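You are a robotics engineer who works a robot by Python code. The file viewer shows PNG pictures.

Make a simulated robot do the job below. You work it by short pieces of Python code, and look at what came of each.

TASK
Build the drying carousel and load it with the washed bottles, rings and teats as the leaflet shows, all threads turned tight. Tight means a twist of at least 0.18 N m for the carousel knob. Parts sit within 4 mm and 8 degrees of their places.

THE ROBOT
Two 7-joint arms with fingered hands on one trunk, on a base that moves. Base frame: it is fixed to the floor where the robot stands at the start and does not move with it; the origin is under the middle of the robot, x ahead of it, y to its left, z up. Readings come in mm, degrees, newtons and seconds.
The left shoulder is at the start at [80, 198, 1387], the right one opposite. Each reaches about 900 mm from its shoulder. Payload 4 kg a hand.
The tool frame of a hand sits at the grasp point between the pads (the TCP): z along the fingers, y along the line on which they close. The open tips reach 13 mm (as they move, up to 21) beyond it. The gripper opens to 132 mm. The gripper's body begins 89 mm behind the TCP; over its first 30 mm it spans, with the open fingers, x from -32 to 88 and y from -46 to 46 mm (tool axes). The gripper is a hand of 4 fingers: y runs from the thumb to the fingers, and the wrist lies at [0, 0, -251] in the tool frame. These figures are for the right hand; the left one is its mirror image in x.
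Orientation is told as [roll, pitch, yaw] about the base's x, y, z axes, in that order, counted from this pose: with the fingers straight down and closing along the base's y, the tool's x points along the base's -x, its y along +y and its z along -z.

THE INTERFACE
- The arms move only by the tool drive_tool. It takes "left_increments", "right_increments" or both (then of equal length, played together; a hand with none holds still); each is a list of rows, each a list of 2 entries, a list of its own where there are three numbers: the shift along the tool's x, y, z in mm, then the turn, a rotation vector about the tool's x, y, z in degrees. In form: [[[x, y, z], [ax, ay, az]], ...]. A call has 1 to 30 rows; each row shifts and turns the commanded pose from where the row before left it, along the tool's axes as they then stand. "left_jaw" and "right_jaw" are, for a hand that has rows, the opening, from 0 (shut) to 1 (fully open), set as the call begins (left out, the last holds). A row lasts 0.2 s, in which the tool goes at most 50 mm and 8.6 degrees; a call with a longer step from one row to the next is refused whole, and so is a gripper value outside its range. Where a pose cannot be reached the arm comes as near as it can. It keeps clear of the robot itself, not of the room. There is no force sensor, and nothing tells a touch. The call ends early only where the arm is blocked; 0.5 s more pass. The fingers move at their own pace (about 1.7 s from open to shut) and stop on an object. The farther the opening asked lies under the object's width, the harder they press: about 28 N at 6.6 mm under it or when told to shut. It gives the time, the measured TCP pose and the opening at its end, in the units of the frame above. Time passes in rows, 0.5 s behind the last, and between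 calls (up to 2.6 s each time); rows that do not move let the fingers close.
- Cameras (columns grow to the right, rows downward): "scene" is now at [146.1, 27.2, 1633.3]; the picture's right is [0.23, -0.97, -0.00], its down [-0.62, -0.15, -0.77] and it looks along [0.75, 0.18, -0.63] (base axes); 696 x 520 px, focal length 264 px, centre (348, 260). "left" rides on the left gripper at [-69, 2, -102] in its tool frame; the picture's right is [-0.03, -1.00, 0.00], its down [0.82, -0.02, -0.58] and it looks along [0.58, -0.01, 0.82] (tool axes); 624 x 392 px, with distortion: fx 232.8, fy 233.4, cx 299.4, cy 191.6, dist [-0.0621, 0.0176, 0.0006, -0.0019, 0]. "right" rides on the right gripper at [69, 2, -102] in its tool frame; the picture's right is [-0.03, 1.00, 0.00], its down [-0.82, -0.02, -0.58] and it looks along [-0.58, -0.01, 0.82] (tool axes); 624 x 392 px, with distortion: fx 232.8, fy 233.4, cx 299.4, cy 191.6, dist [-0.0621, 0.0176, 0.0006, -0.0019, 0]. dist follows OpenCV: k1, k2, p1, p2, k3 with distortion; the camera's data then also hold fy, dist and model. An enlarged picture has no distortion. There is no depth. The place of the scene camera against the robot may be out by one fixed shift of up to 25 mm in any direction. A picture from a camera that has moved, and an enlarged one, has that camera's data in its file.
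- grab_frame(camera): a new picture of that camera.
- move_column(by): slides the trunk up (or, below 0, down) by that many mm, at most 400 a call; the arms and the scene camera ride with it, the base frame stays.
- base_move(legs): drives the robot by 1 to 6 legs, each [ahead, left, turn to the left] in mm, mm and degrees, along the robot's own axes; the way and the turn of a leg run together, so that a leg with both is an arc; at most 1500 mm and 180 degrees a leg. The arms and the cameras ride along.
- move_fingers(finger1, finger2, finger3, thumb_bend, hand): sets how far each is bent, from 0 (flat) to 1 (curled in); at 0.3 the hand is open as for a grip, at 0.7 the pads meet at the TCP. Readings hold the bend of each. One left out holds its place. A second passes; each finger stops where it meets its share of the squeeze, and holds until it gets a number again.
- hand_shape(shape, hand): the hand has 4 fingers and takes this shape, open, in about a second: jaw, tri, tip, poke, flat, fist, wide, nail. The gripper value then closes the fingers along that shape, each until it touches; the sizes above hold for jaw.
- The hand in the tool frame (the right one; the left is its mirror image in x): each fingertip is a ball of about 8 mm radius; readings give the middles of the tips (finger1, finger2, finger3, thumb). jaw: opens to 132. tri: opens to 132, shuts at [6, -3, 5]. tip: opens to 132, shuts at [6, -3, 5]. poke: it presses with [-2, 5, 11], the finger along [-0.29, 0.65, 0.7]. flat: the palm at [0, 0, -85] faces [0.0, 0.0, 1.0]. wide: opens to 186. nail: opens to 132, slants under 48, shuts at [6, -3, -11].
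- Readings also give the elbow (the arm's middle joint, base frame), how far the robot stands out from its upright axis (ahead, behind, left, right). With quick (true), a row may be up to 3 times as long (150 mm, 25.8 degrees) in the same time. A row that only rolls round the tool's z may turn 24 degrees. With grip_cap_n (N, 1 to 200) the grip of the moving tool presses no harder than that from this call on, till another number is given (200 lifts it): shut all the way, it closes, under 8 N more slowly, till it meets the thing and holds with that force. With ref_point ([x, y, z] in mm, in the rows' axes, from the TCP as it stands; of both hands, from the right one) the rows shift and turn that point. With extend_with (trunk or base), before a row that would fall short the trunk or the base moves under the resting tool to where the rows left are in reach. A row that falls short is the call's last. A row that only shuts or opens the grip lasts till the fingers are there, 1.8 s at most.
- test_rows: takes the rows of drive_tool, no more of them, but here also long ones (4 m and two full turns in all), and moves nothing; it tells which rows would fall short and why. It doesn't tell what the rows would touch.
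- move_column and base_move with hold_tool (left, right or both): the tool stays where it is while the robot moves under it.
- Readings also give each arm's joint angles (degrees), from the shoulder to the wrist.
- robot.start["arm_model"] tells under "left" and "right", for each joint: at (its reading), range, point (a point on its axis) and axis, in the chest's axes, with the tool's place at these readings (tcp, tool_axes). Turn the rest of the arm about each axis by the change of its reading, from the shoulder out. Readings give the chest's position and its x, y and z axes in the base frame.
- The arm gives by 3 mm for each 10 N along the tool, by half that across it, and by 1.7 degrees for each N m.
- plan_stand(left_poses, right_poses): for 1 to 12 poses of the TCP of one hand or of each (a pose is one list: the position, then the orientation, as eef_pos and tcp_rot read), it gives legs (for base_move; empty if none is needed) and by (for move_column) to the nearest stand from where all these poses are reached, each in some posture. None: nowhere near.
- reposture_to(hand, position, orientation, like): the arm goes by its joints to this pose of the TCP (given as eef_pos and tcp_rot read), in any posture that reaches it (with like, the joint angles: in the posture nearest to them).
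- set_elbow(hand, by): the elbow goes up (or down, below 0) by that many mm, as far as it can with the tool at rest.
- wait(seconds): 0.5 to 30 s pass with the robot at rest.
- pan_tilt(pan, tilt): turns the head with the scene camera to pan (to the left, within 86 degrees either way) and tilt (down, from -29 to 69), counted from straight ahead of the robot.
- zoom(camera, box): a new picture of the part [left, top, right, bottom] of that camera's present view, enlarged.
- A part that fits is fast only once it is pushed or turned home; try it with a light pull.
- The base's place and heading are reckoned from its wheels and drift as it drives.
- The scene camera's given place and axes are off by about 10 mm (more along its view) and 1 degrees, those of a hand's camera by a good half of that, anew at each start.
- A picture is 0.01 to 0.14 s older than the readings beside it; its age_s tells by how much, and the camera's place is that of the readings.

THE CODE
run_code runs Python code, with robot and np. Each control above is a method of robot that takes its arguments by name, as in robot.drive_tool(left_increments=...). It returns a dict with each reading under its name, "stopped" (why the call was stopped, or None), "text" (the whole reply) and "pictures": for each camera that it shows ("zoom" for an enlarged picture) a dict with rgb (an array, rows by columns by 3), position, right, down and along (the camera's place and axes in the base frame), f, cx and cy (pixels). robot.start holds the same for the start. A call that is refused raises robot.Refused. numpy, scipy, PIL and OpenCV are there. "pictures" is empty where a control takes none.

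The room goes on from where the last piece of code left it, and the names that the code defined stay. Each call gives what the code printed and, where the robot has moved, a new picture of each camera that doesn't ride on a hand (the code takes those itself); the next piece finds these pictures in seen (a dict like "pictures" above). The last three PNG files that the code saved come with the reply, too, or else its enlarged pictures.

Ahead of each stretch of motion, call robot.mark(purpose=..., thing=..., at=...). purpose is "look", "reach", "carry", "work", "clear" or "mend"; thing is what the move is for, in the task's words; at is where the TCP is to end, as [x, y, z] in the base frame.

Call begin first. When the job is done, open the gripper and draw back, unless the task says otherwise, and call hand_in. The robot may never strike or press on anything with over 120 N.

Request:
begin()

```text
The code runs in /workdir/runs/start0.
time: 0.0
left_eef_pos: [344.5, 180.0, 1046.7]
left_tcp_rot: [0.0, 0.0, 0.0]
left_grip_width: 131.9
left_shape: jaw
left_bend: [0.3, 0.3, 0.3, 0.3]
left_fingertips: [[-18.3, 73.8, 4.4], [17.4, 73.8, 5.7], [18.0, -73.8, 5.0], [-17.4, -73.9, 4.7]]
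left_joint angles: [-4.0, -61.0, 95.1, 84.1, 105.8, 163.9, -160.2]
left_elbow: [58.0, 200.6, 1187.2]
right_eef_pos: [540.2, -148.2, 1046.8]
right_tcp_rot: [0.0, 0.0, 0.0]
right_grip_width: 131.8
right_shape: jaw
right_bend: [0.3, 0.3, 0.3, 0.3]
right_fingertips: [[17.9, 73.6, 5.3], [-18.0, 74.4, 5.5], [-17.7, -74.4, 5.0], [18.3, -73.8, 5.0]]
right_joint angles: [-6.0, 1.9, 65.4, 50.8, 105.8, 163.9, 21.8]
right_elbow: [251.5, -178.2, 1188.4]
trunk travel left (down, up): [-796.0, 44.0]
robot x, y, heading: [0.3, -1.5, -0.0]
stands out: [598.0, 275.0, 275.0, 275.0]
chest position: [2.5, -0.1, 1386.1]
chest axes: [[1.0, 0.0, -0.0016], [0.0, 1.0, -0.0001], [0.0016, 0.0001, 1.0]]
head pan, tilt: [13.4, 39.3]
at 0 s; pictures: scene
```

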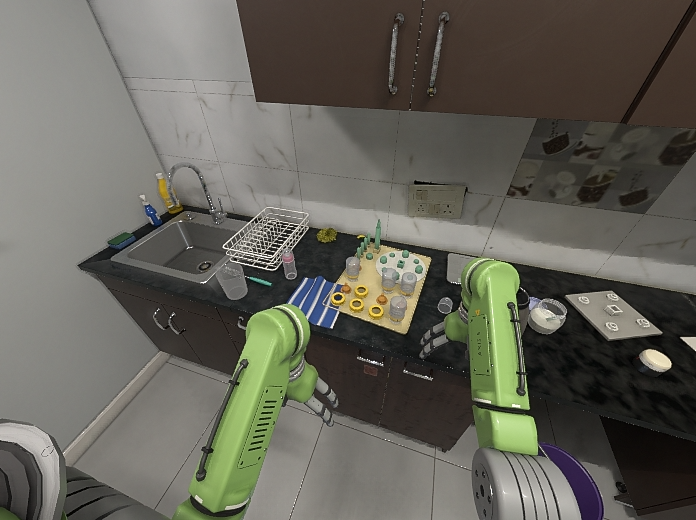

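```python
r=robot.zoom(camera="scene",box=[315,205,445,335])
print({k:v for k,v in r['pictures']['zoom'].items() if k!='rgb'}, r['pictures']['zoom']['rgb'].shape)
print(robot.start.keys())
print(robot.start['arm_model'])
print({k:v for k,v in robot.start['pictures']['scene'].items() if k!='rgb'})
r=robot.zoom(camera="scene",box=[400,170,696,400])
r=robot.zoom(camera="scene",box=[180,170,380,340])
```

```text
{'position': array([ 146.1,   27.2, 1633.3]), 'right': array([ 2.313e-01, -9.729e-01, -3.000e-04]), 'down': array([-0.6168, -0.1464, -0.7733]), 'along': array([ 0.7523,  0.179 , -0.634 ]), 'f': 1057.2, 'cx': 220.0, 'cy': 220.0, 'age_s': 0.02} (520, 696, 3)
dict_keys(['stopped', 'text', 'time', 'left_eef_pos', 'left_tcp_rot', 'left_grip_width', 'left_shape', 'left_bend', 'left_fingertips', 'left_joint angles', 'left_elbow', 'right_eef_pos', 'right_tcp_rot', 'right_grip_width', 'right_shape', 'right_bend', 'right_fingertips', 'right_joint angles', 'right_elbow', 'trunk travel left (down, up)', 'robot x, y, heading', 'stands out', 'chest position', 'chest axes', 'head pan, tilt', 'pictures', 'arm_model'])
{'left': {'at': [-3.97, -61.02, 95.1, 84.12, 105.81, 163.87, -160.22], 'range': [[-107.0, 107.0], [-66.0, 124.0], [-26.0, 95.0], [2.0, 147.0], [-164.0, 164.0], [-164.0, 164.0], [-172.0, 172.0]], 'point': [[77.6, 197.4, 100.3], [77.7, 197.4, 0.3], [-68.7, 207.6, -81.3], [55.1, 199.0, -200.0], [157.9, 191.8, -185.5], [340.2, 179.2, -87.1], [340.5, 179.2, -157.1]], 'axis': [[-0.0016, -0.0001, 1.0], [-0.0693, -0.9976, -0.0002], [-0.0693, -0.9976, -0.0002], [-0.0693, -0.9976, -0.0002], [-0.8784, 0.0611, -0.474], [-0.817, 0.2931, 0.4966], [-0.0044, -0.0001, 1.0]], 'slides': [False, False, False, False, False, False, False], 'tcp': [341.3, 179.2, -338.5], 'tool_axes': [[-1.0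, 0.0002, -0.0044], [0.0002, 1.0, 0.0001], [0.0044, 0.0001, -1.0]]}, 'right': {'at': [-6.02, 1.93, 65.39, 50.79, 105.76, 163.93, 21.78], 'range': [[-107.0, 107.0], [-66.0, 124.0], [-26.0, 95.0], [2.0, 147.0], [-164.0, 164.0], [-164.0, 164.0], [-172.0, 172.0]], 'point': [[77.6, -197.7, 100.3], [77.7, -197.7, 0.2], [83.6, -197.1, -167.6], [251.6, -179.4, -198.8], [354.1, -168.5, -184.4], [535.9, -149.4, -86.4], [536.1, -149.3, -156.4]], 'axis': [[0.0016, 0.0001, -1.0], [0.1049, -0.9945, 0.0001], [0.1049, -0.9945, 0.0001], [0.1049, -0.9945, 0.0001], [0.8764, 0.0925, 0.4725], [0.8053, 0.3214, -0.4981], [0.0024, 0.0002, -1.0]], 'slides': [False, False, False, False, False, False, False], 'tcp': [536.5, -149.3, -337.8], 'tool_axes': [[-1.0, 0.0001, -0.0024], [0.0001, 1.0, 0.0002], [0.0024, 0.0002, -1.0]]}}
{'position': array([ 146.1,   27.2, 1633.3]), 'right': array([ 2.313e-01, -9.729e-01, -3.000e-04]), 'down': array([-0.6168, -0.1464, -0.7733]), 'along': array([ 0.7523,  0.179 , -0.634 ]), 'f': 264.3, 'cx': 348.0, 'cy': 260.0, 'age_s': 0.02}
at 0 s; pictures: 002_zoom.png, 003_zoom.png, 004_zoom.png
```

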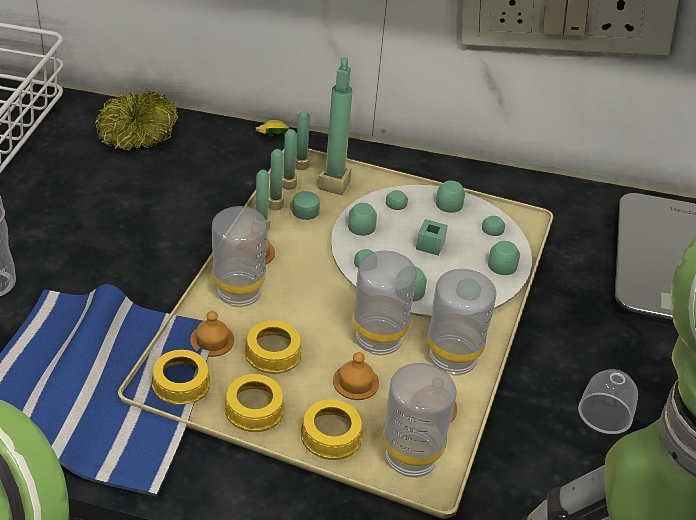

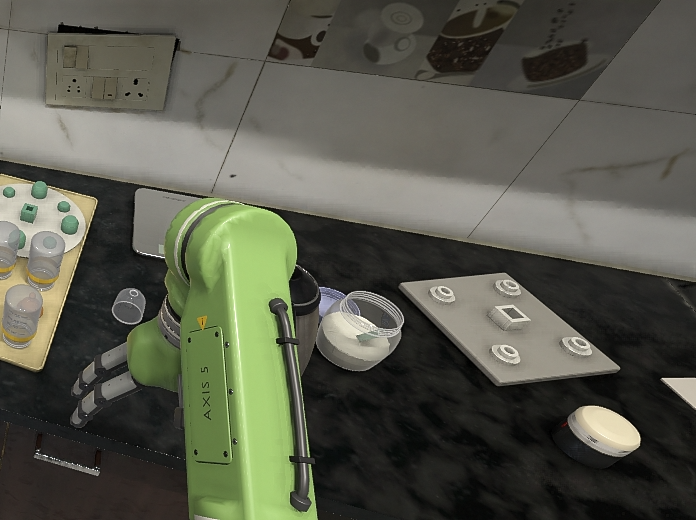

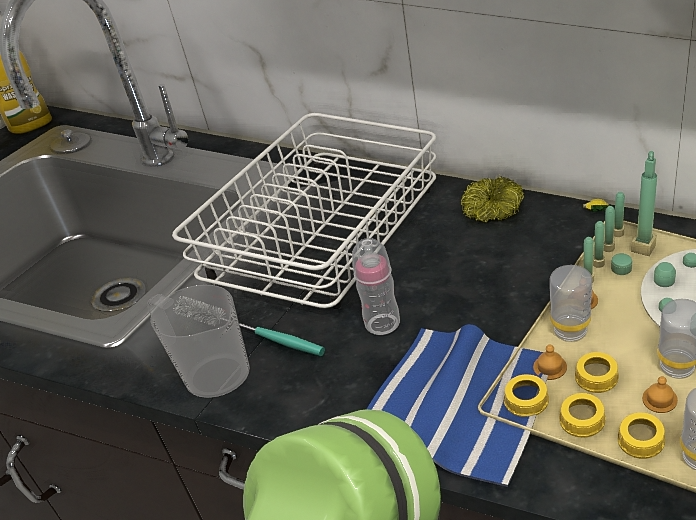

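```python
robot.mark(purpose="look",thing="leaflet",at=[540,-148,1047])
r=robot.pan_tilt(pan=-45,tilt=42)
print(r['text'])
```

```text
time: 1.7
left_eef_pos: [344.4, 179.7, 1046.8]
left_tcp_rot: [0.0, 0.1, 0.0]
left_grip_width: 131.9
left_shape: jaw
left_bend: [0.3, 0.3, 0.3, 0.3]
left_fingertips: [[-18.3, 73.8, 4.4], [17.4, 73.8, 5.7], [18.0, -73.8, 5.0], [-17.4, -73.9, 4.7]]
left_joint angles: [-4.0, -61.1, 95.2, 84.0, 105.8, 163.9, -160.2]
left_elbow: [59.8, 199.4, 1185.3]
right_eef_pos: [540.4, -148.3, 1047.1]
right_tcp_rot: [0.0, 0.1, 0.0]
right_grip_width: 131.8
right_shape: jaw
right_bend: [0.3, 0.3, 0.3, 0.3]
right_fingertips: [[17.9, 73.6, 5.3], [-18.0, 74.4, 5.5], [-17.7, -74.4, 5.0], [18.3, -73.8, 5.0]]
right_joint angles: [-6.0, 2.0, 65.5, 50.6, 105.7, 164.0, 21.7]
right_elbow: [252.8, -179.1, 1191.0]
trunk travel left (down, up): [-796.0, 44.0]
robot x, y, heading: [0.3, -1.5, -0.0]
stands out: [598.0, 275.0, 275.0, 275.0]
chest position: [2.5, -0.2, 1386.1]
chest axes: [[1.0, 0.0, -0.0017], [0.0, 1.0, -0.0001], [0.0017, 0.0001, 1.0]]
head pan, tilt: [-44.9, 42.0]
at 2 s; pictures: scene
```

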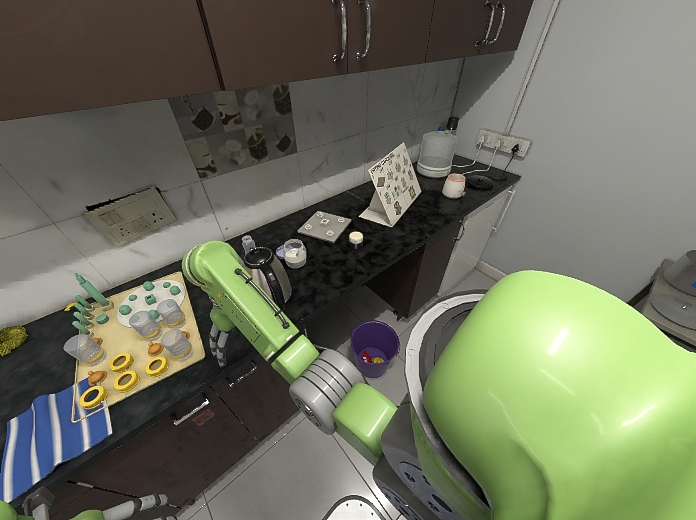

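```python
r=robot.zoom(camera="scene",box=[345,135,445,230])
r=robot.zoom(camera="scene",box=[270,190,380,275])
print({k:v for k,v in seen['scene'].items() if k!='rgb'})
```

```text
{'position': array([ 112.9,  -79.9, 1627.8]), 'right': array([-0.706 , -0.7082,  0.0012]), 'down': array([-0.4753,  0.4726, -0.7421]), 'along': array([ 0.525 , -0.5246, -0.6703]), 'f': 264.3, 'cx': 348.0, 'cy': 260.0, 'age_s': 0.035}
at 2 s; pictures: 007_zoom.png, 008_zoom.png
```

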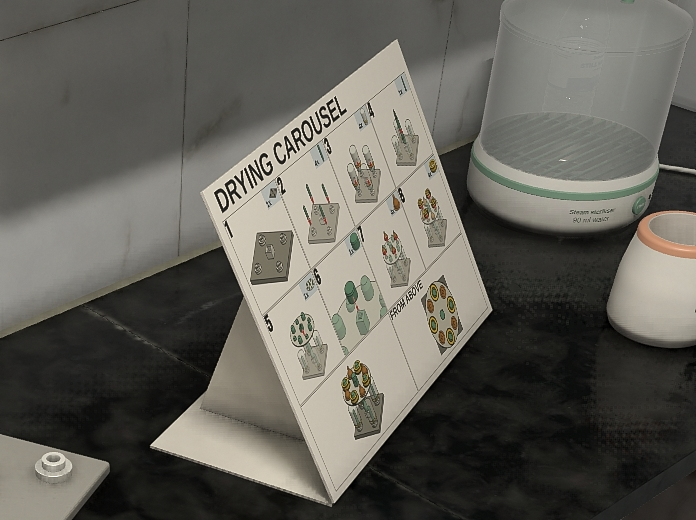

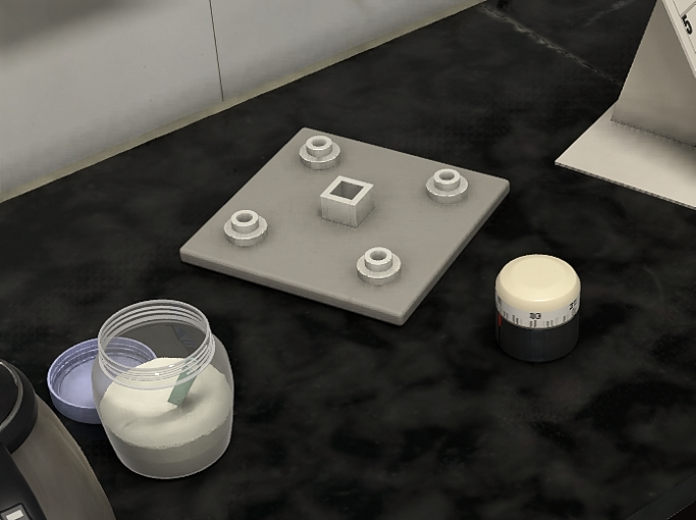

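```python
import cv2
from PIL import Image
def save(a,n): Image.fromarray(np.ascontiguousarray(a)).save(n)
def ray(p,u,v):
    d=np.array(p['along'])+np.array(p['right'])*(u-p['cx'])/p['f']+np.array(p['down'])*(v-p['cy'])/p['f']
    return d/np.linalg.norm(d)
def proj(p,X):
    d=np.asarray(X,float)-p['position']
    z=d@p['along']
    return np.stack([p['cx']+p['f']*(d@p['right'])/z,p['cy']+p['f']*(d@p['down'])/z],-1)
def onz(p,u,v,z):
    d=ray(p,u,v); return p['position']+d*(z-p['position'][2])/d[2]
r=robot.zoom(camera="scene",box=[365,140,423,226])
pz=r['pictures']['zoom']
print(pz['f'],pz['cx'],pz['cy'])
a=robot.zoom(camera="scene",box=[368,145,420,184])['pictures']['zoom']
b=robot.zoom(camera="scene",box=[372,175,424,214])['pictures']['zoom']
print(a['f'],b['f'])
```

```text
1598.1 69.9 725.6
3524.0 3524.0
at 2 s; pictures: 009_zoom.png, 010_zoom.png, 011_zoom.png
```

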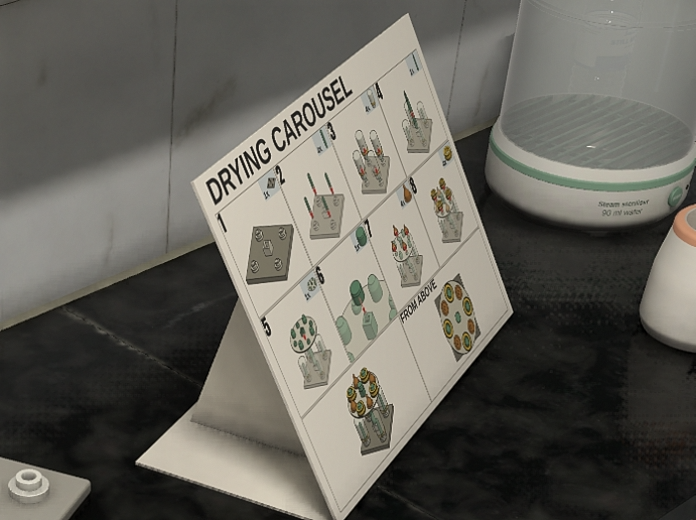

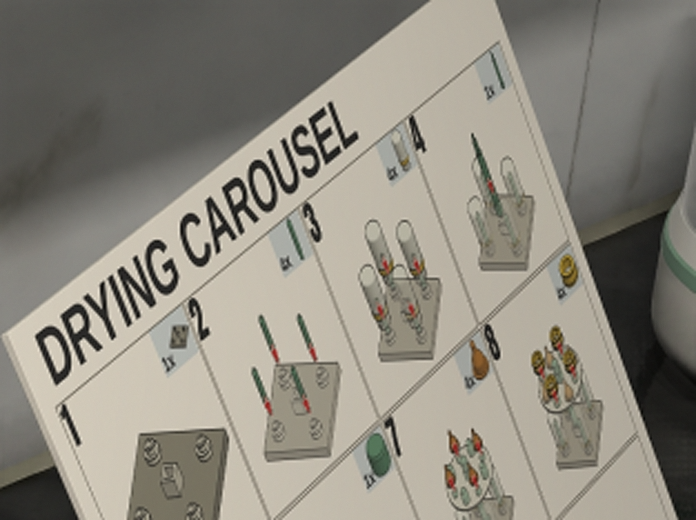

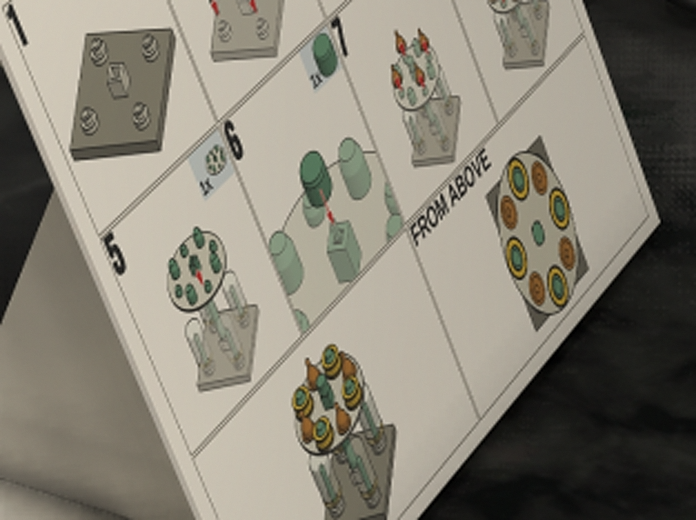

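```python
src=np.float32([[190,181],[407,13],[512,313],[340,522]])
dst=np.float32([[0,0],[1200,0],[1200,1200],[0,1200]])
H=cv2.getPerspectiveTransform(src,dst)
im=cv2.warpPerspective(pz['rgb'],H,(1200,1200),flags=cv2.INTER_CUBIC)
save(im,'leaf.png')
```

```text
at 2 s; pictures: leaf.png
```

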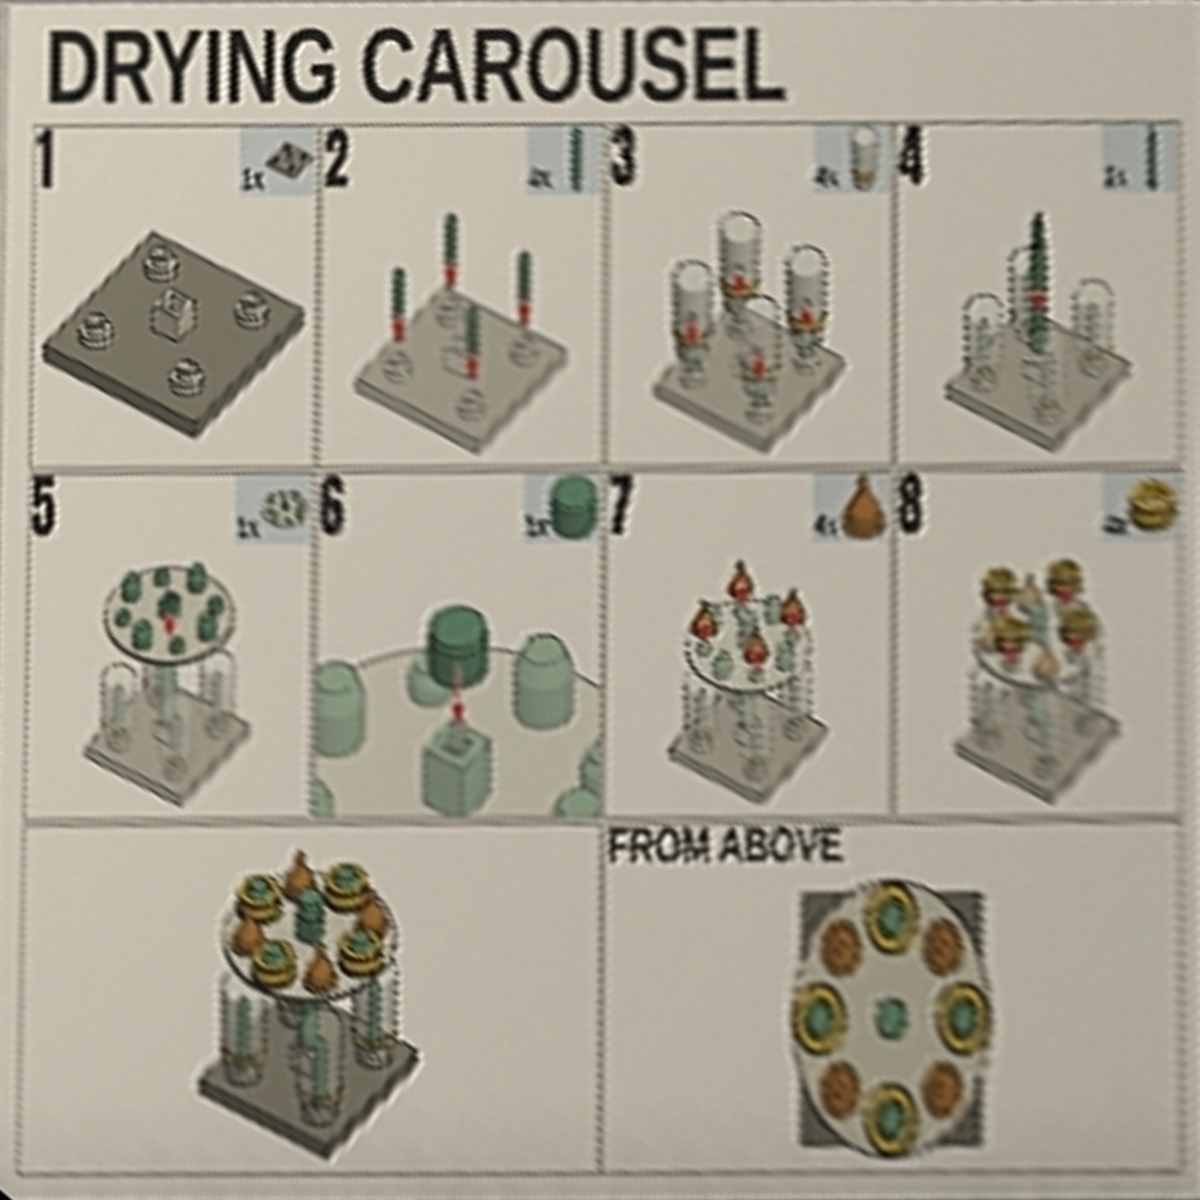

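```python
S0=robot.start['pictures']['scene']; S1=seen['scene']
L0=robot.grab_frame(camera='left')['pictures']['left']; R0=robot.grab_frame(camera='right')['pictures']['right']
print({k:v for k,v in L0.items() if k!='rgb'});print({k:v for k,v in R0.items() if k!='rgb'})
save(cv2.resize(L0['rgb'],None,fx=2,fy=2,interpolation=cv2.INTER_CUBIC),'L.png');save(cv2.resize(R0['rgb'],None,fx=2,fy=2,interpolation=cv2.INTER_CUBIC),'R.png')
```

```text
{'position': array([ 414.5,  180.8, 1149.8]), 'right': array([ 2.480e-02, -9.997e-01,  5.000e-04]), 'down': array([-0.815 , -0.0199,  0.5791]), 'along': array([-0.5789, -0.0147, -0.8152]), 'f': 232.8, 'cx': 299.4, 'cy': 191.6, 'fy': 233.4, 'dist': array([-0.0621,  0.0176,  0.0006, -0.0019,  0.    ]), 'model': 'radial', 'age_s': 0.049}
{'position': array([ 470.8, -147. , 1148.9]), 'right': array([2.540e-02, 9.997e-01, 1.000e-04]), 'down': array([ 0.8172, -0.0208,  0.576 ]), 'along': array([ 0.5758, -0.0146, -0.8174]), 'f': 232.8, 'cx': 299.4, 'cy': 191.6, 'fy': 233.4, 'dist': array([-0.0621,  0.0176,  0.0006, -0.0019,  0.    ]), 'model': 'radial', 'age_s': 0.041}
at 2 s; pictures: L.png, R.png
```

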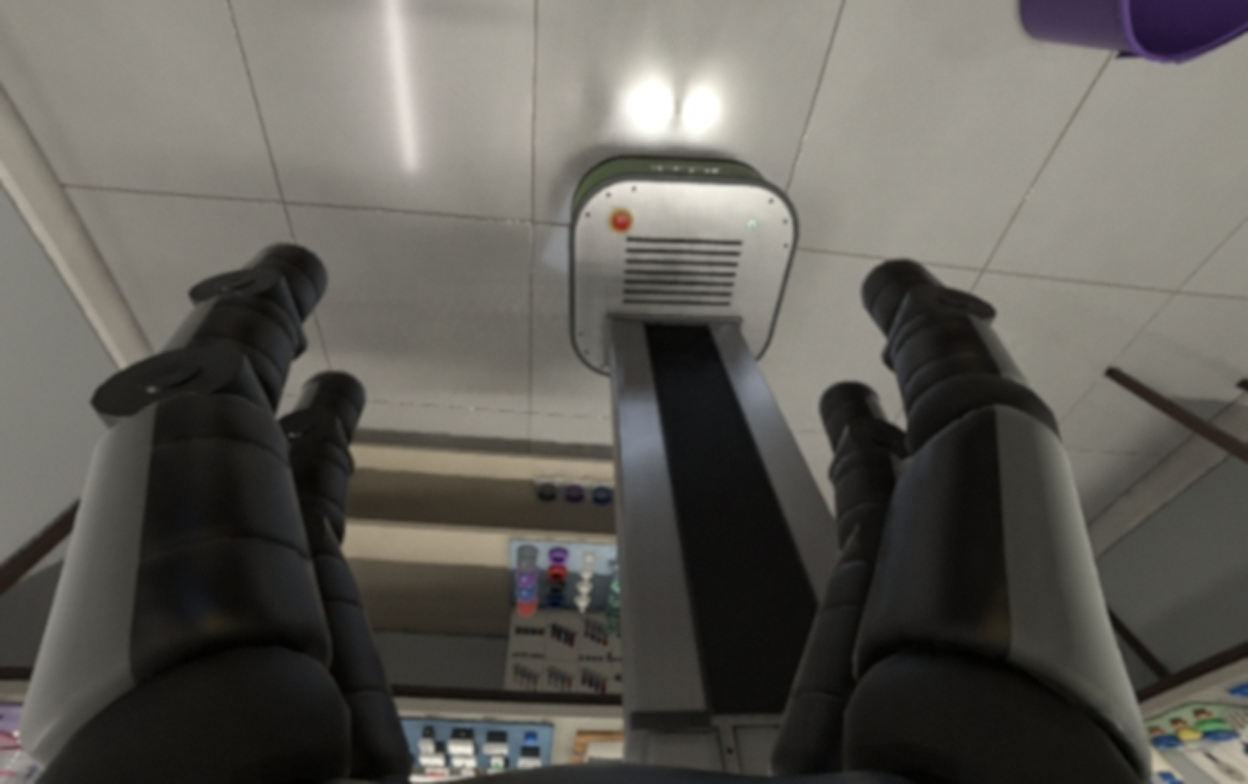

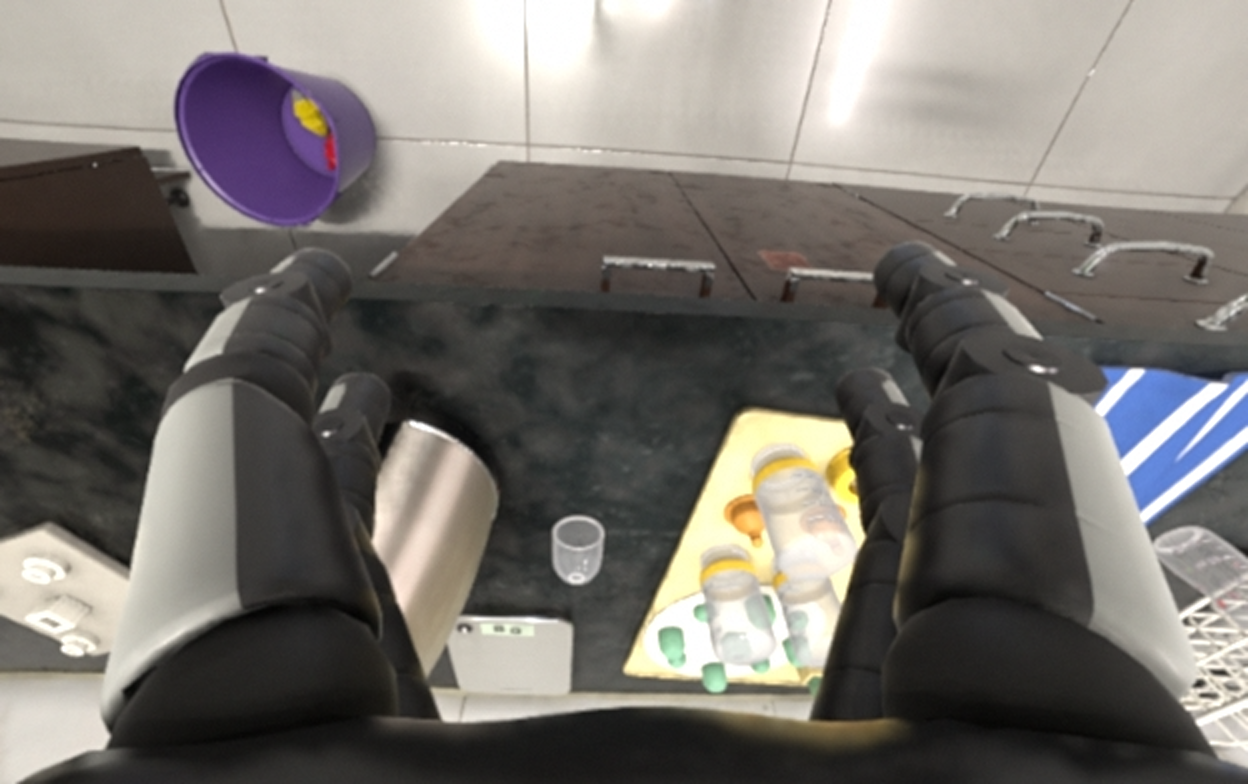

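```python
def ray(p,u,v):
    if 'dist' in p and p.get('dist') is not None:
        K=np.array([[p['f'],0,p['cx']],[0,p['fy'],p['cy']],[0,0,1]])
        x,y=cv2.undistortPoints(np.float64([[[u,v]]]),K,np.array(p['dist']))[0,0]
    else:
        x,y=(u-p['cx'])/p['f'],(v-p['cy'])/p['f']
    d=np.array(p['along'])+np.array(p['right'])*x+np.array(p['down'])*y
    return d/np.linalg.norm(d)
def tri(obs):
    A=np.zeros((3,3));b=np.zeros(3)
    for p,u,v in obs:
        d=ray(p,u,v);M=np.eye(3)-np.outer(d,d);A+=M;b+=M@p['position']
    X=np.linalg.solve(A,b)
    return X,[round(float(np.linalg.norm(np.cross(X-p['position'],ray(p,u,v)))),1) for p,u,v in obs]
np.set_printoptions(precision=1,suppress=True)
Z0={'position': np.array([ 146.1,   27.2, 1633.3]), 'right': np.array([ 2.313e-01, -9.729e-01, -3.000e-04]), 'down': np.array([-0.6168, -0.1464, -0.7733]), 'along': np.array([ 0.7523,  0.179 , -0.634 ]), 'f': 1057.2, 'cx': 220.0, 'cy': 220.0}
print('tray near right',tri([(Z0,452,516),(R0,742/2,411/2),(S1,204,358)]))
print('tray far right',tri([(Z0,553,212),(R0,625/2,674/2),(S1,180,271)]))
print('cap',tri([(Z0,619,378),(R0,577/2,578/2)]))
print('base socket',tri([(S0,614,308),(R0,52/2,621/2),(S1,324.5,219.5)]))
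print('bucket',tri([(S1,376,344),(R0,258/2,140/2)]))
for n,(u,v) in dict(c1=(298,231),c2=(318,210),c3=(350.5,219),c4=(333,241)).items(): print(n,onz(S1,u,v,860))
```

```text
tray near right (array([702.2, -44.1, 870.8]), [8.2, 5.8, 6.8])
tray far right (array([1151. , -131.2,  868.7]), [5.9, 3.2, 9.0])
cap (array([ 886.6, -179.9,  889.6]), [1.3, 1.3])
base socket (array([ 969.5, -769.2,  898.5]), [12.4, 11.0, 7.8])
bucket (array([ 563.7, -757.7,  251.8]), [5.1, 5.1])
c1 [1039.2 -656.6  860. ]
c2 [1119.7 -852.9  860. ]
c3 [ 931.7 -916.1  860. ]
c4 [ 858.6 -725.   860. ]
at 2 s; pictures: none, as the robot has not moved
```

```python
import time
def Z(cam,box):
    return robot.zoom(camera=cam,box=[float(x) for x in box])['pictures']['zoom']
zr=Z('right',[60,0,300,180])
zr2=Z('right',[240,180,460,360])
zs=Z('scene',[290,260,470,420])
for z in (zr,zr2,zs): print({k:v for k,v in z.items() if k!='rgb'},z['rgb'].shape)
```

```text
{'position': array([ 470.8, -147. , 1148.9]), 'right': array([0., 1., 0.]), 'down': array([ 0.8, -0. ,  0.6]), 'along': array([ 0.6, -0. , -0.8]), 'f': 475.3, 'cx': 567.6, 'cy': 411.9, 'age_s': 0.041} (388, 624, 3)
{'position': array([ 470.8, -147. , 1148.9]), 'right': array([0., 1., 0.]), 'down': array([ 0.8, -0. ,  0.6]), 'along': array([ 0.6, -0. , -0.8]), 'f': 479.9, 'cx': 200.1, 'cy': 24.7, 'age_s': 0.041} (388, 624, 3)
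{'position': array([ 112.9,  -79.9, 1627.8]), 'right': array([-0.7, -0.7,  0. ]), 'down': array([-0.5,  0.5, -0.7]), 'along': array([ 0.5, -0.5, -0.7]), 'f': 859.0, 'cx': 244.0, 'cy': 0.0, 'age_s': 0.035} (520, 696, 3)
at 2 s; pictures: 014_zoom.png, 015_zoom.png, 016_zoom.png
```

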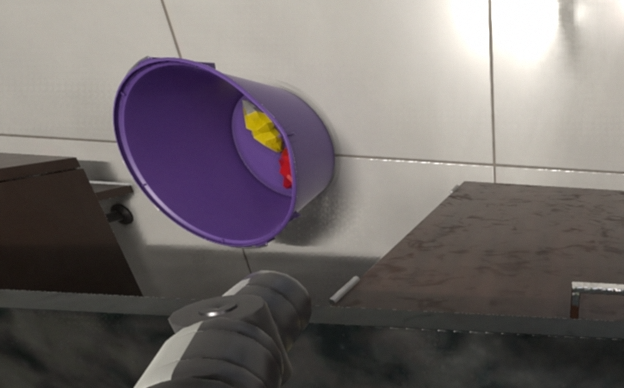

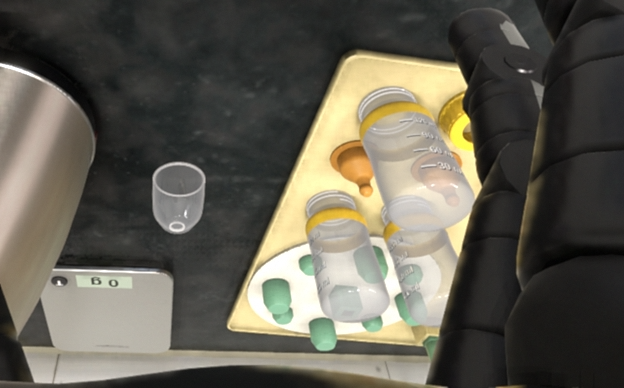

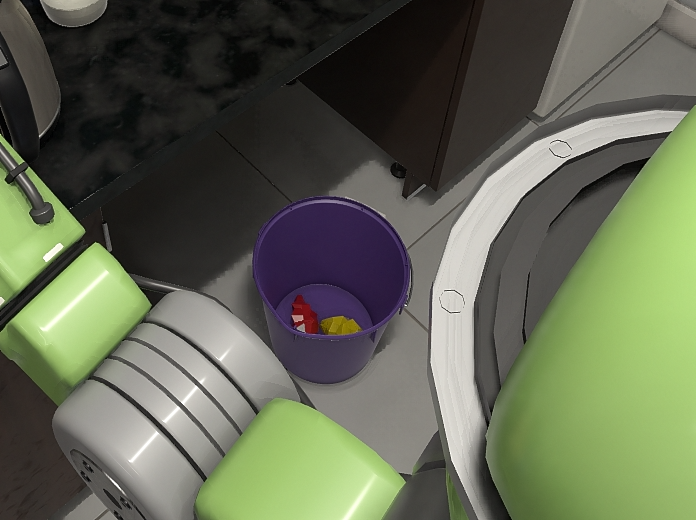

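```python
np.set_printoptions(precision=2,suppress=True)
def proj(p,X):
    d=np.asarray(X,float)-p['position']
    z=d@p['along']; x=(d@p['right'])/z; y=(d@p['down'])/z
    if p.get('dist') is not None:
        k1,k2,p1,p2,k3=p['dist']; r2=x*x+y*y; s=1+k1*r2+k2*r2*r2
        x,y=x*s+2*p1*x*y+p2*(r2+2*x*x), y*s+p1*(r2+2*y*y)+2*p2*x*y
        return np.stack([p['cx']+p['f']*x,p['cy']+p['fy']*y],-1)
    return np.stack([p['cx']+p['f']*x,p['cy']+p['f']*y],-1)
def ortho(p,z,xr,yr,s=1.0,grid=100):
    xs=np.arange(xr[1],xr[0],-1/s); ys=np.arange(yr[1],yr[0],-1/s)
    X,Y=np.meshgrid(xs,ys,indexing='ij')
    P=np.stack([X,Y,np.full_like(X,z)],-1)
    uv=proj(p,P).astype(np.float32)
    uv[((P-p['position'])@p['along'])<1]=-10
    im=cv2.remap(p['rgb'],uv[...,0],uv[...,1],cv2.INTER_CUBIC)
    if grid:
        for x in range(int(np.ceil(xr[0]/grid))*grid,int(xr[1]),grid):
            i=int(round((xr[1]-x)*s)); im[i:i+1,::3]=(255,0,0); cv2.putText(im,str(x),(2,i-2),0,0.4,(255,255,0),1)
        for y in range(int(np.ceil(yr[0]/grid))*grid,int(yr[1]),grid):
            j=int(round((yr[1]-y)*s)); im[::3,j:j+1]=(255,0,0); cv2.putText(im,str(y),(j+2,12),0,0.4,(255,255,0),1)
    return im
def gam(a,g=0.6): return (255*(a/255.)**g).astype(np.uint8)
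save(gam(np.vstack([ortho(S0,865,(500,1300),(-1300,700),0.6),ortho(S1,865,(500,1300),(-1300,700),0.6)])),'top.png')
save(np.vstack([ortho(L0,0,(-400,600),(-1000,1000),0.5),ortho(R0,0,(200,1000),(-1300,700),0.5)]),'floor.png')
save(np.vstack([ortho(zr,280,(300,900),(-1100,-400),0.8),gam(ortho(zs,280,(300,900),(-1100,-400),0.8))]),'bucket.png')
```

```text
at 2 s; pictures: top.png, floor.png, bucket.png
```

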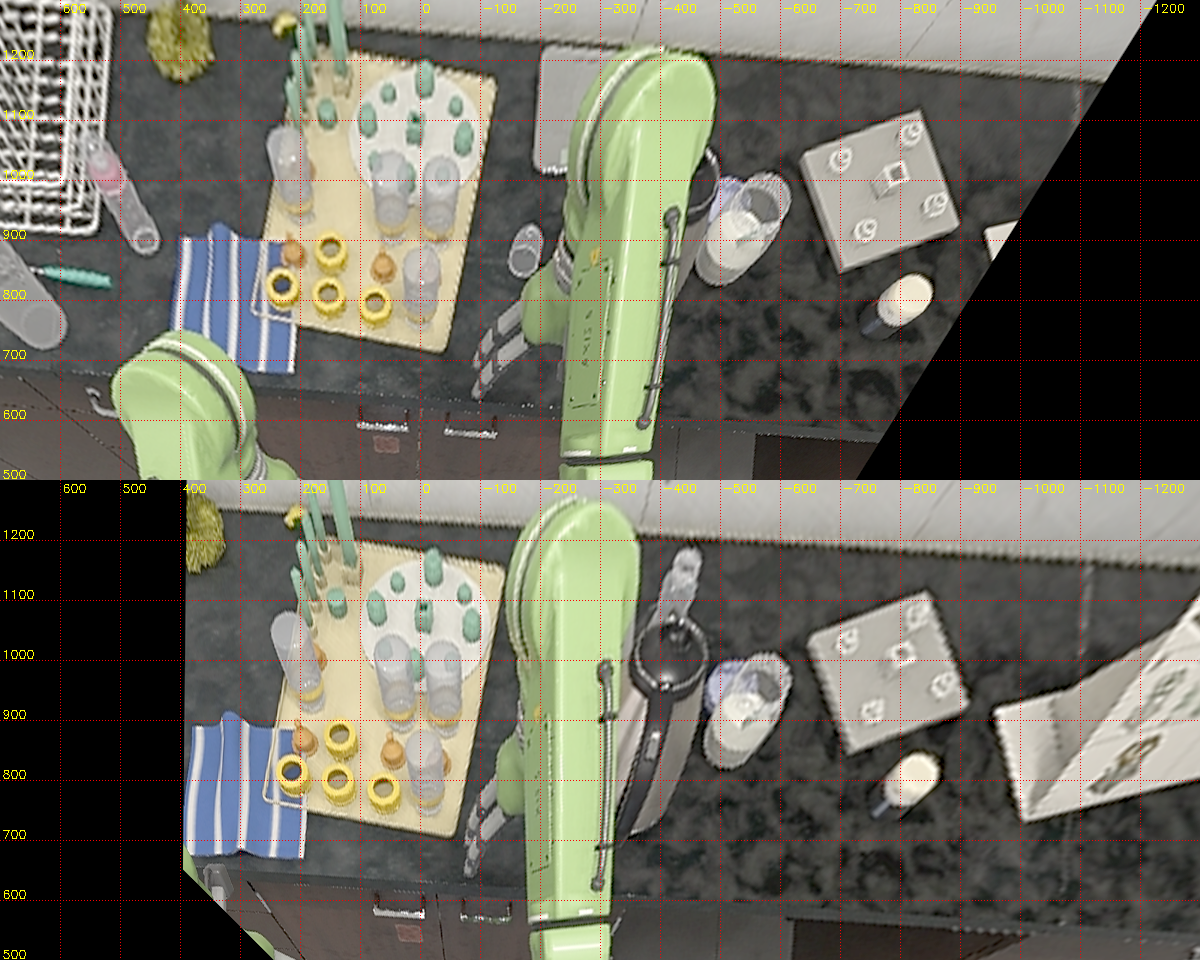

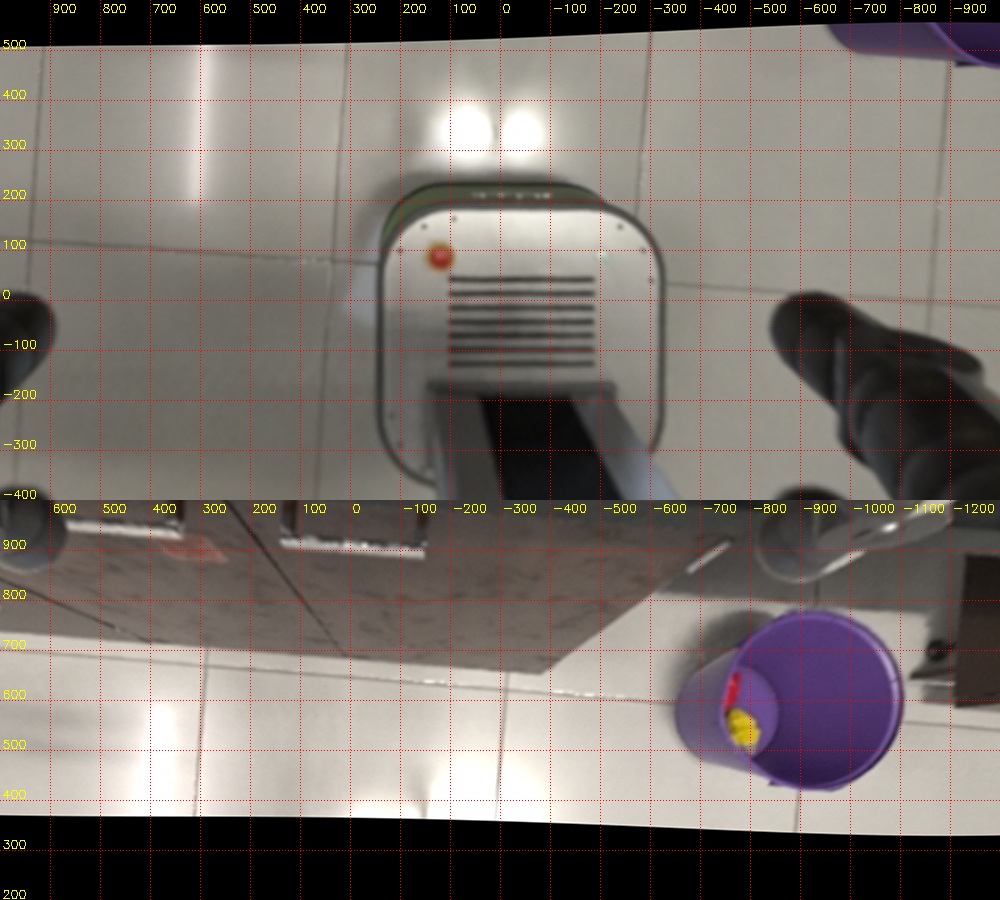

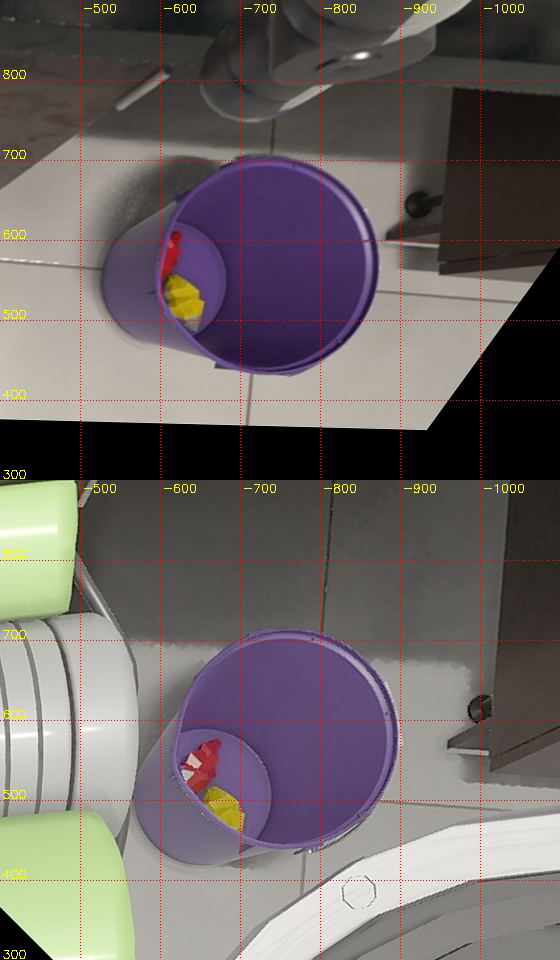

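```python
z1=Z('scene',[185,280,285,375])
z2=Z('scene',[55,265,155,345])
z3=Z('scene',[60,330,200,420])
```

```text
at 2 s; pictures: 017_zoom.png, 018_zoom.png, 019_zoom.png
```

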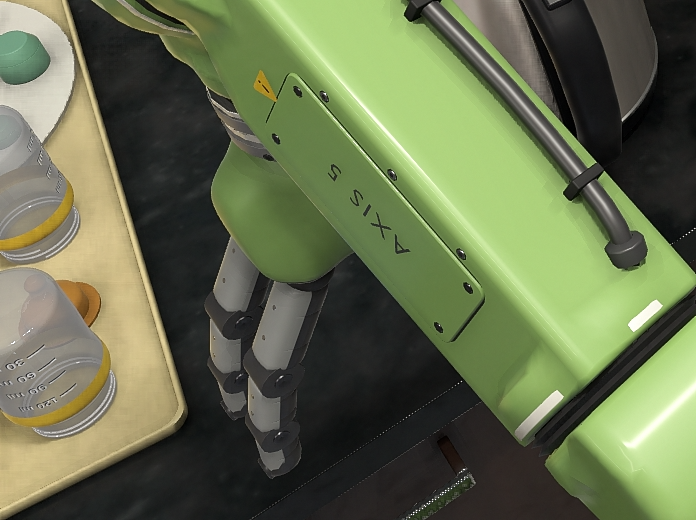

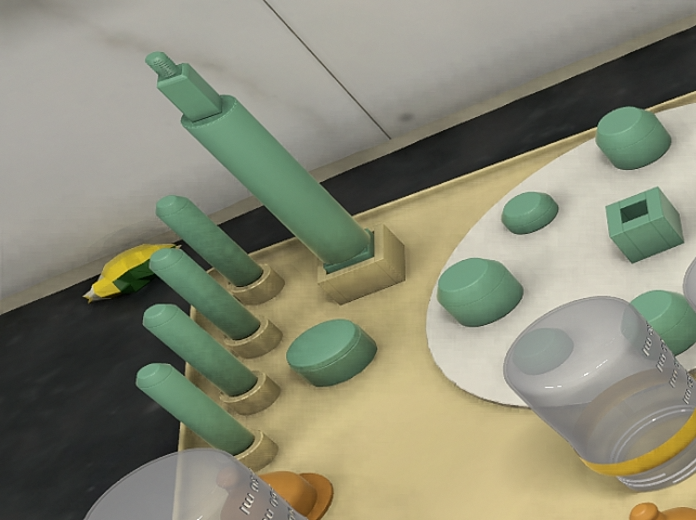

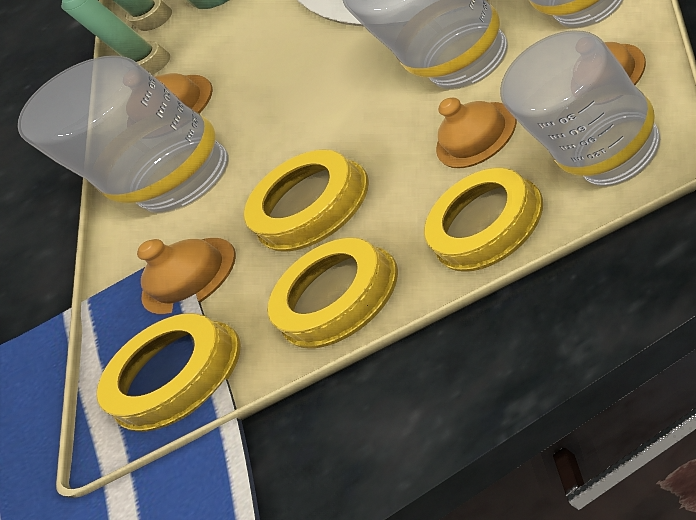

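```python
def height(p,xy,u,v):
    d=ray(p,u,v); o=p['position']; t=((np.array(xy[:2])-o[:2])@d[:2])/(d[:2]@d[:2]); X=o+t*d
    return X[2],np.linalg.norm(X[:2]-xy[:2])
ZC=866
for n,(b,t) in dict(p1=((251,458),(154,374)),p2=((254,398),(158,314)),p3=((256,342),(164,257)),p4=((259,291),(170,203)),post=((364,277),(156,58)),knob=((338,361),(324,343))).items():
    X=onz(z2,*b,ZC); print(n,X,height(z2,X,*t))
for n,(b,t) in dict(p1=((261,224),(263,173)),p2=((276,204),(277,152)),p3=((289,184),(290,132)),p4=((302,164),(303,114)),post=((334,185),(345,60)),knob=((305,211),(306,199)),hub=((431,245),(433,228)),b1=((240,291),(239,227)),b2=((379,339),(386,272)),b3=((452,359),(464,291)),b4=((411,459),(422,391)),t1=((212,340),(212,314)),t2=((355,381),(358,355))).items():
    X=onz(Z0,*b,ZC); print(n,X,height(Z0,X,*t), 'mm/px',((X-Z0['position'])@Z0['along'])/Z0['f'])
print('upper cabinet',tri([(S0,411,111),(S1,221,91)]),tri([(S0,392,92),(S0,392,92)]) if 0 else '')
print('cab2',tri([(S0,624,122),(S1,221,91)]))
print('cab2',tri([(S0,624,122),(S1,347,73)]))
```

```text
p1 [1042.8   180.09  866.  ] (np.float64(937.5064833550128), np.float64(0.599400524514422))
p2 [1084.56  172.18  866.  ] (np.float64(937.7669154878589), np.float64(0.16451421793396787))
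p3 [1126.19  164.66  866.  ] (np.float64(937.6619491294556), np.float64(0.21765338771134196))
p4 [1165.8   156.97  866.  ] (np.float64(938.9127962569307), np.float64(1.0645462906220857))
post [1136.64  114.17  866.  ] (np.float64(1035.1741840508403), np.float64(1.79476935320443))
knob [1081.1   136.42  866.  ] (np.float64(880.3008972230854), np.float64(1.3814037632990719))
p1 [1060.37  196.72  866.  ] (np.float64(938.5175615230218), np.float64(0.42848018485344785)) mm/px 1.1394398629919102
p2 [1100.29  187.09  866.  ] (np.float64(940.4262231363481), np.float64(1.3568898821084792)) mm/px 1.1662175513488149
p3 [1141.58  179.33  866.  ] (np.float64(941.0695222570166), np.float64(1.9349128667542275)) mm/px 1.1942851404059551
p4 [1184.9   171.19  866.  ] (np.float64(938.9641156895619), np.float64(2.385096294056916)) mm/px 1.223737082025377
post [1152.04  126.75  866.  ] (np.float64(1037.5489029630803), np.float64(0.30755056315729146)) mm/px 1.1928267926914964
knob [1095.25  151.97  866.  ] (np.float64(883.6810144476987), np.float64(0.24935865189026288)) mm/px 1.1566872470447718
hub [1068.11    5.28  866.  ] (np.float64(890.4231258630664), np.float64(0.8818480843250334)) mm/px 1.1125351033064723
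b1 [946.19 195.85 866.  ] (np.float64(954.0009355194318), np.float64(2.0368958665088988)) mm/px 1.058043169975732
b2 [909.75  44.44 866.  ] (np.float64(956.5002674272113), np.float64(1.932320666169103)) mm/px 1.0064773132927936
b3 [899.03 -28.85 866.  ] (np.float64(957.3684056791868), np.float64(1.496021943105362)) mm/px 0.986440654715652
b4 [767.1   -1.13 866.  ] (np.float64(956.6208140427377), np.float64(1.0805307003910252)) mm/px 0.8972538532356934
t1 [869.56 207.65 866.  ] (np.float64(902.4617312064072), np.float64(0.18479160073008868)) mm/px 1.0055158162616706
t2 [848.18  60.34 866.  ] (np.float64(902.2322406493117), np.float64(0.09237491127595966)) mm/px 0.9653590045878203
upper cabinet (array([-126.33,   20.19, 1674.02]), [5.9, 5.9]) 
cab2 (array([ 893.82, -405.07, 1499.41]), [2.8, 2.8])
cab2 (array([-187.63,  219.27, 1685.04]), [6.6, 6.6])
at 2 s; pictures: none, as the robot has not moved
```

```python
from scipy.spatial.transform import Rotation as Rot, Slerp
from scipy.optimize import least_squares
R0m=np.diag([-1.,1.,-1.])
def rpy2R(rpy): return Rot.from_euler('xyz',rpy,degrees=True).as_matrix()@R0m
def R2rpy(R): return Rot.from_matrix(R@R0m.T).as_euler('xyz',degrees=True)
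def rv(v): return Rot.from_rotvec(np.radians(v)).as_matrix()
def Rz(a): return rv([0,0,a])
AM=robot.start['arm_model']
def fk(h,q,full=False):
    m=AM[h]; R=np.eye(3); t=np.zeros(3); pts=[]
    for i in range(7):
        a=np.array(m['axis'][i]); a=a/np.linalg.norm(a); p=np.array(m['point'][i])
        pts.append(R@p+t)
        Ri=rv(a*(q[i]-m['at'][i])); t=t+R@(p-Ri@p); R=R@Ri
    P=R@np.array(m['tcp'])+t; O=R@np.array(m['tool_axes']).T
    return (P,O,np.array(pts)) if full else (P,O)
def ik(h,P,O,q0,w=0.02):
    lo,hi=np.array(AM[h]['range']).T
    def f(q):
        p,o=fk(h,q); return np.r_[p-P,5*np.degrees(Rot.from_matrix(o@O.T).as_rotvec()),w*(q-q0)]
    s=least_squares(f,np.clip(q0,lo+.01,hi-.01),bounds=(lo,hi)); return s.x,np.linalg.norm(s.fun[:6])
def tool(az,tilt,roll=0):
    # fingers lean from straight down toward world azimuth az by tilt; roll about the tool z (0: tool x points back toward the robot)
    return Rz(az)@rv([0,-tilt,0])@R0m@Rz(roll)
print(tool(0,30)[:,2],tool(0,30)[:,0])
def tochest(P,O,stand,zc):
    R=Rz(stand[2]); return R.T@(np.array(P,float)-[stand[0],stand[1],zc])-[2.3,0,0],R.T@O
for h in ('left','right'):
  for tilt in (0,15,30,45,60):
    for roll in (0,90,180,-90):
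        P,O=np.array([78+550+200*np.sin(np.radians(tilt)),198 if h=='left' else -198,-350]),tool(0,tilt,roll)
        q,e=ik(h,P,O,np.array(AM[h]['at']))
        print(h,tilt,roll,q.round(0),round(e,1))
```

```text
[ 0.5   0.   -0.87] [-0.87  0.   -0.5 ]
left 0 0 [   0.   29.   41.   40.  124.  142. -146.] 0.0
left 0 90 [ -12.   -2.   91.    2.  139.   90. -172.] 165.1
left 0 180 [   0.   28.   67.    2.   40. -119.  -50.] 0.1
left 0 -90 [  0.  32.  31.  50. 119. 149. -61.] 0.0
left 15 0 [   0.   25.   42.   44.  140.  119. -130.] 0.0
left 15 90 [ -10.    5.   83.    2.  141.   78. -172.] 123.8
left 15 180 [  0.  23.  72.   2.  30. -98. -60.] 0.0
left 15 -90 [  0.  27.  37.  49. 138. 121. -42.] 0.0
left 30 0 [   0.   21.   42.   47.  151.   95. -119.] 0.0
left 30 90 [  -8.    9.   78.    2.  145.   64. -172.] 83.6
left 30 180 [  0.  18.  74.   2.  21. -75. -69.] 0.0
left 30 -90 [  0.  22.  39.  50. 151.  97. -29.] 0.0
left 45 0 [   0.   17.   40.   48.  160.   71. -110.] 0.0
left 45 90 [  -5.   11.   74.    2.  151.   46. -172.] 47.4
left 45 180 [  0.  14.  74.   2.  14. -52. -76.] 0.0
left 45 -90 [  0.  18.  38.  51. 160.  72. -20.] 0.0
left 60 0 [  -1.   35.   -9.   80.  164.   54. -103.] 4.5
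left 60 90 [  -2.   12.   69.    2.  160.   26. -172.] 18.4
left 60 180 [  0.  12.  69.   4.   7. -28. -83.] 0.1
left 60 -90 [ -1.  35.  -9.  80. 164.  54. -13.] 4.5
right 0 0 [  0.  30.  38.  43. 123. 144.  33.] 0.0
right 0 90 [  0.  34.  25.  55. 116. 153. 116.] 0.0
right 0 180 [  4.  43.   3.  72. 104. 164. 172.] 104.5
right 0 -90 [  0.  27.  50.  30. 129. 136. -51.] 0.0
right 15 0 [  0.  26.  38.  49. 139. 121.  49.] 0.0
right 15 90 [  0.  29.  31.  55. 137. 124. 137.] 0.0
right 15 180 [  5.  48. -12.  91. 106. 164. 172.] 122.8
right 15 -90 [  0.  24.  45.  41. 141. 117. -39.] 0.0
right 30 0 [  0.  22.  37.  52. 150.  98.  60.] 0.0
right 30 90 [  0.  24.  32.  56. 150.  99. 150.] 0.0
right 30 180 [  5.  48. -12.  98. 108. 164. 172.] 167.9
right 30 -90 [  0.  21.  42.  47. 151.  96. -29.] 0.0
right 45 0 [  0.  19.  34.  54. 160.  73.  69.] 0.0
right 45 90 [  0.  20.  31.  56. 159.  74. 159.] 0.0
right 45 180 [  5.  48. -12. 104. 109. 164. 172.] 223.6
right 45 -90 [  0.  18.  38.  51. 160.  72. -20.] 0.0
right 60 0 [ -1.  35. -10.  80. 164.  54.  77.] 4.4
right 60 90 [ -1.  35. -10.  80. 164.  54. 167.] 4.5
right 60 180 [  5.  48. -12. 109. 111. 164. 172.] 280.8
right 60 -90 [ -1.  35. -10.  80. 164.  54. -13.] 4.4
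at 2 s; pictures: none, as the robot has not moved
```

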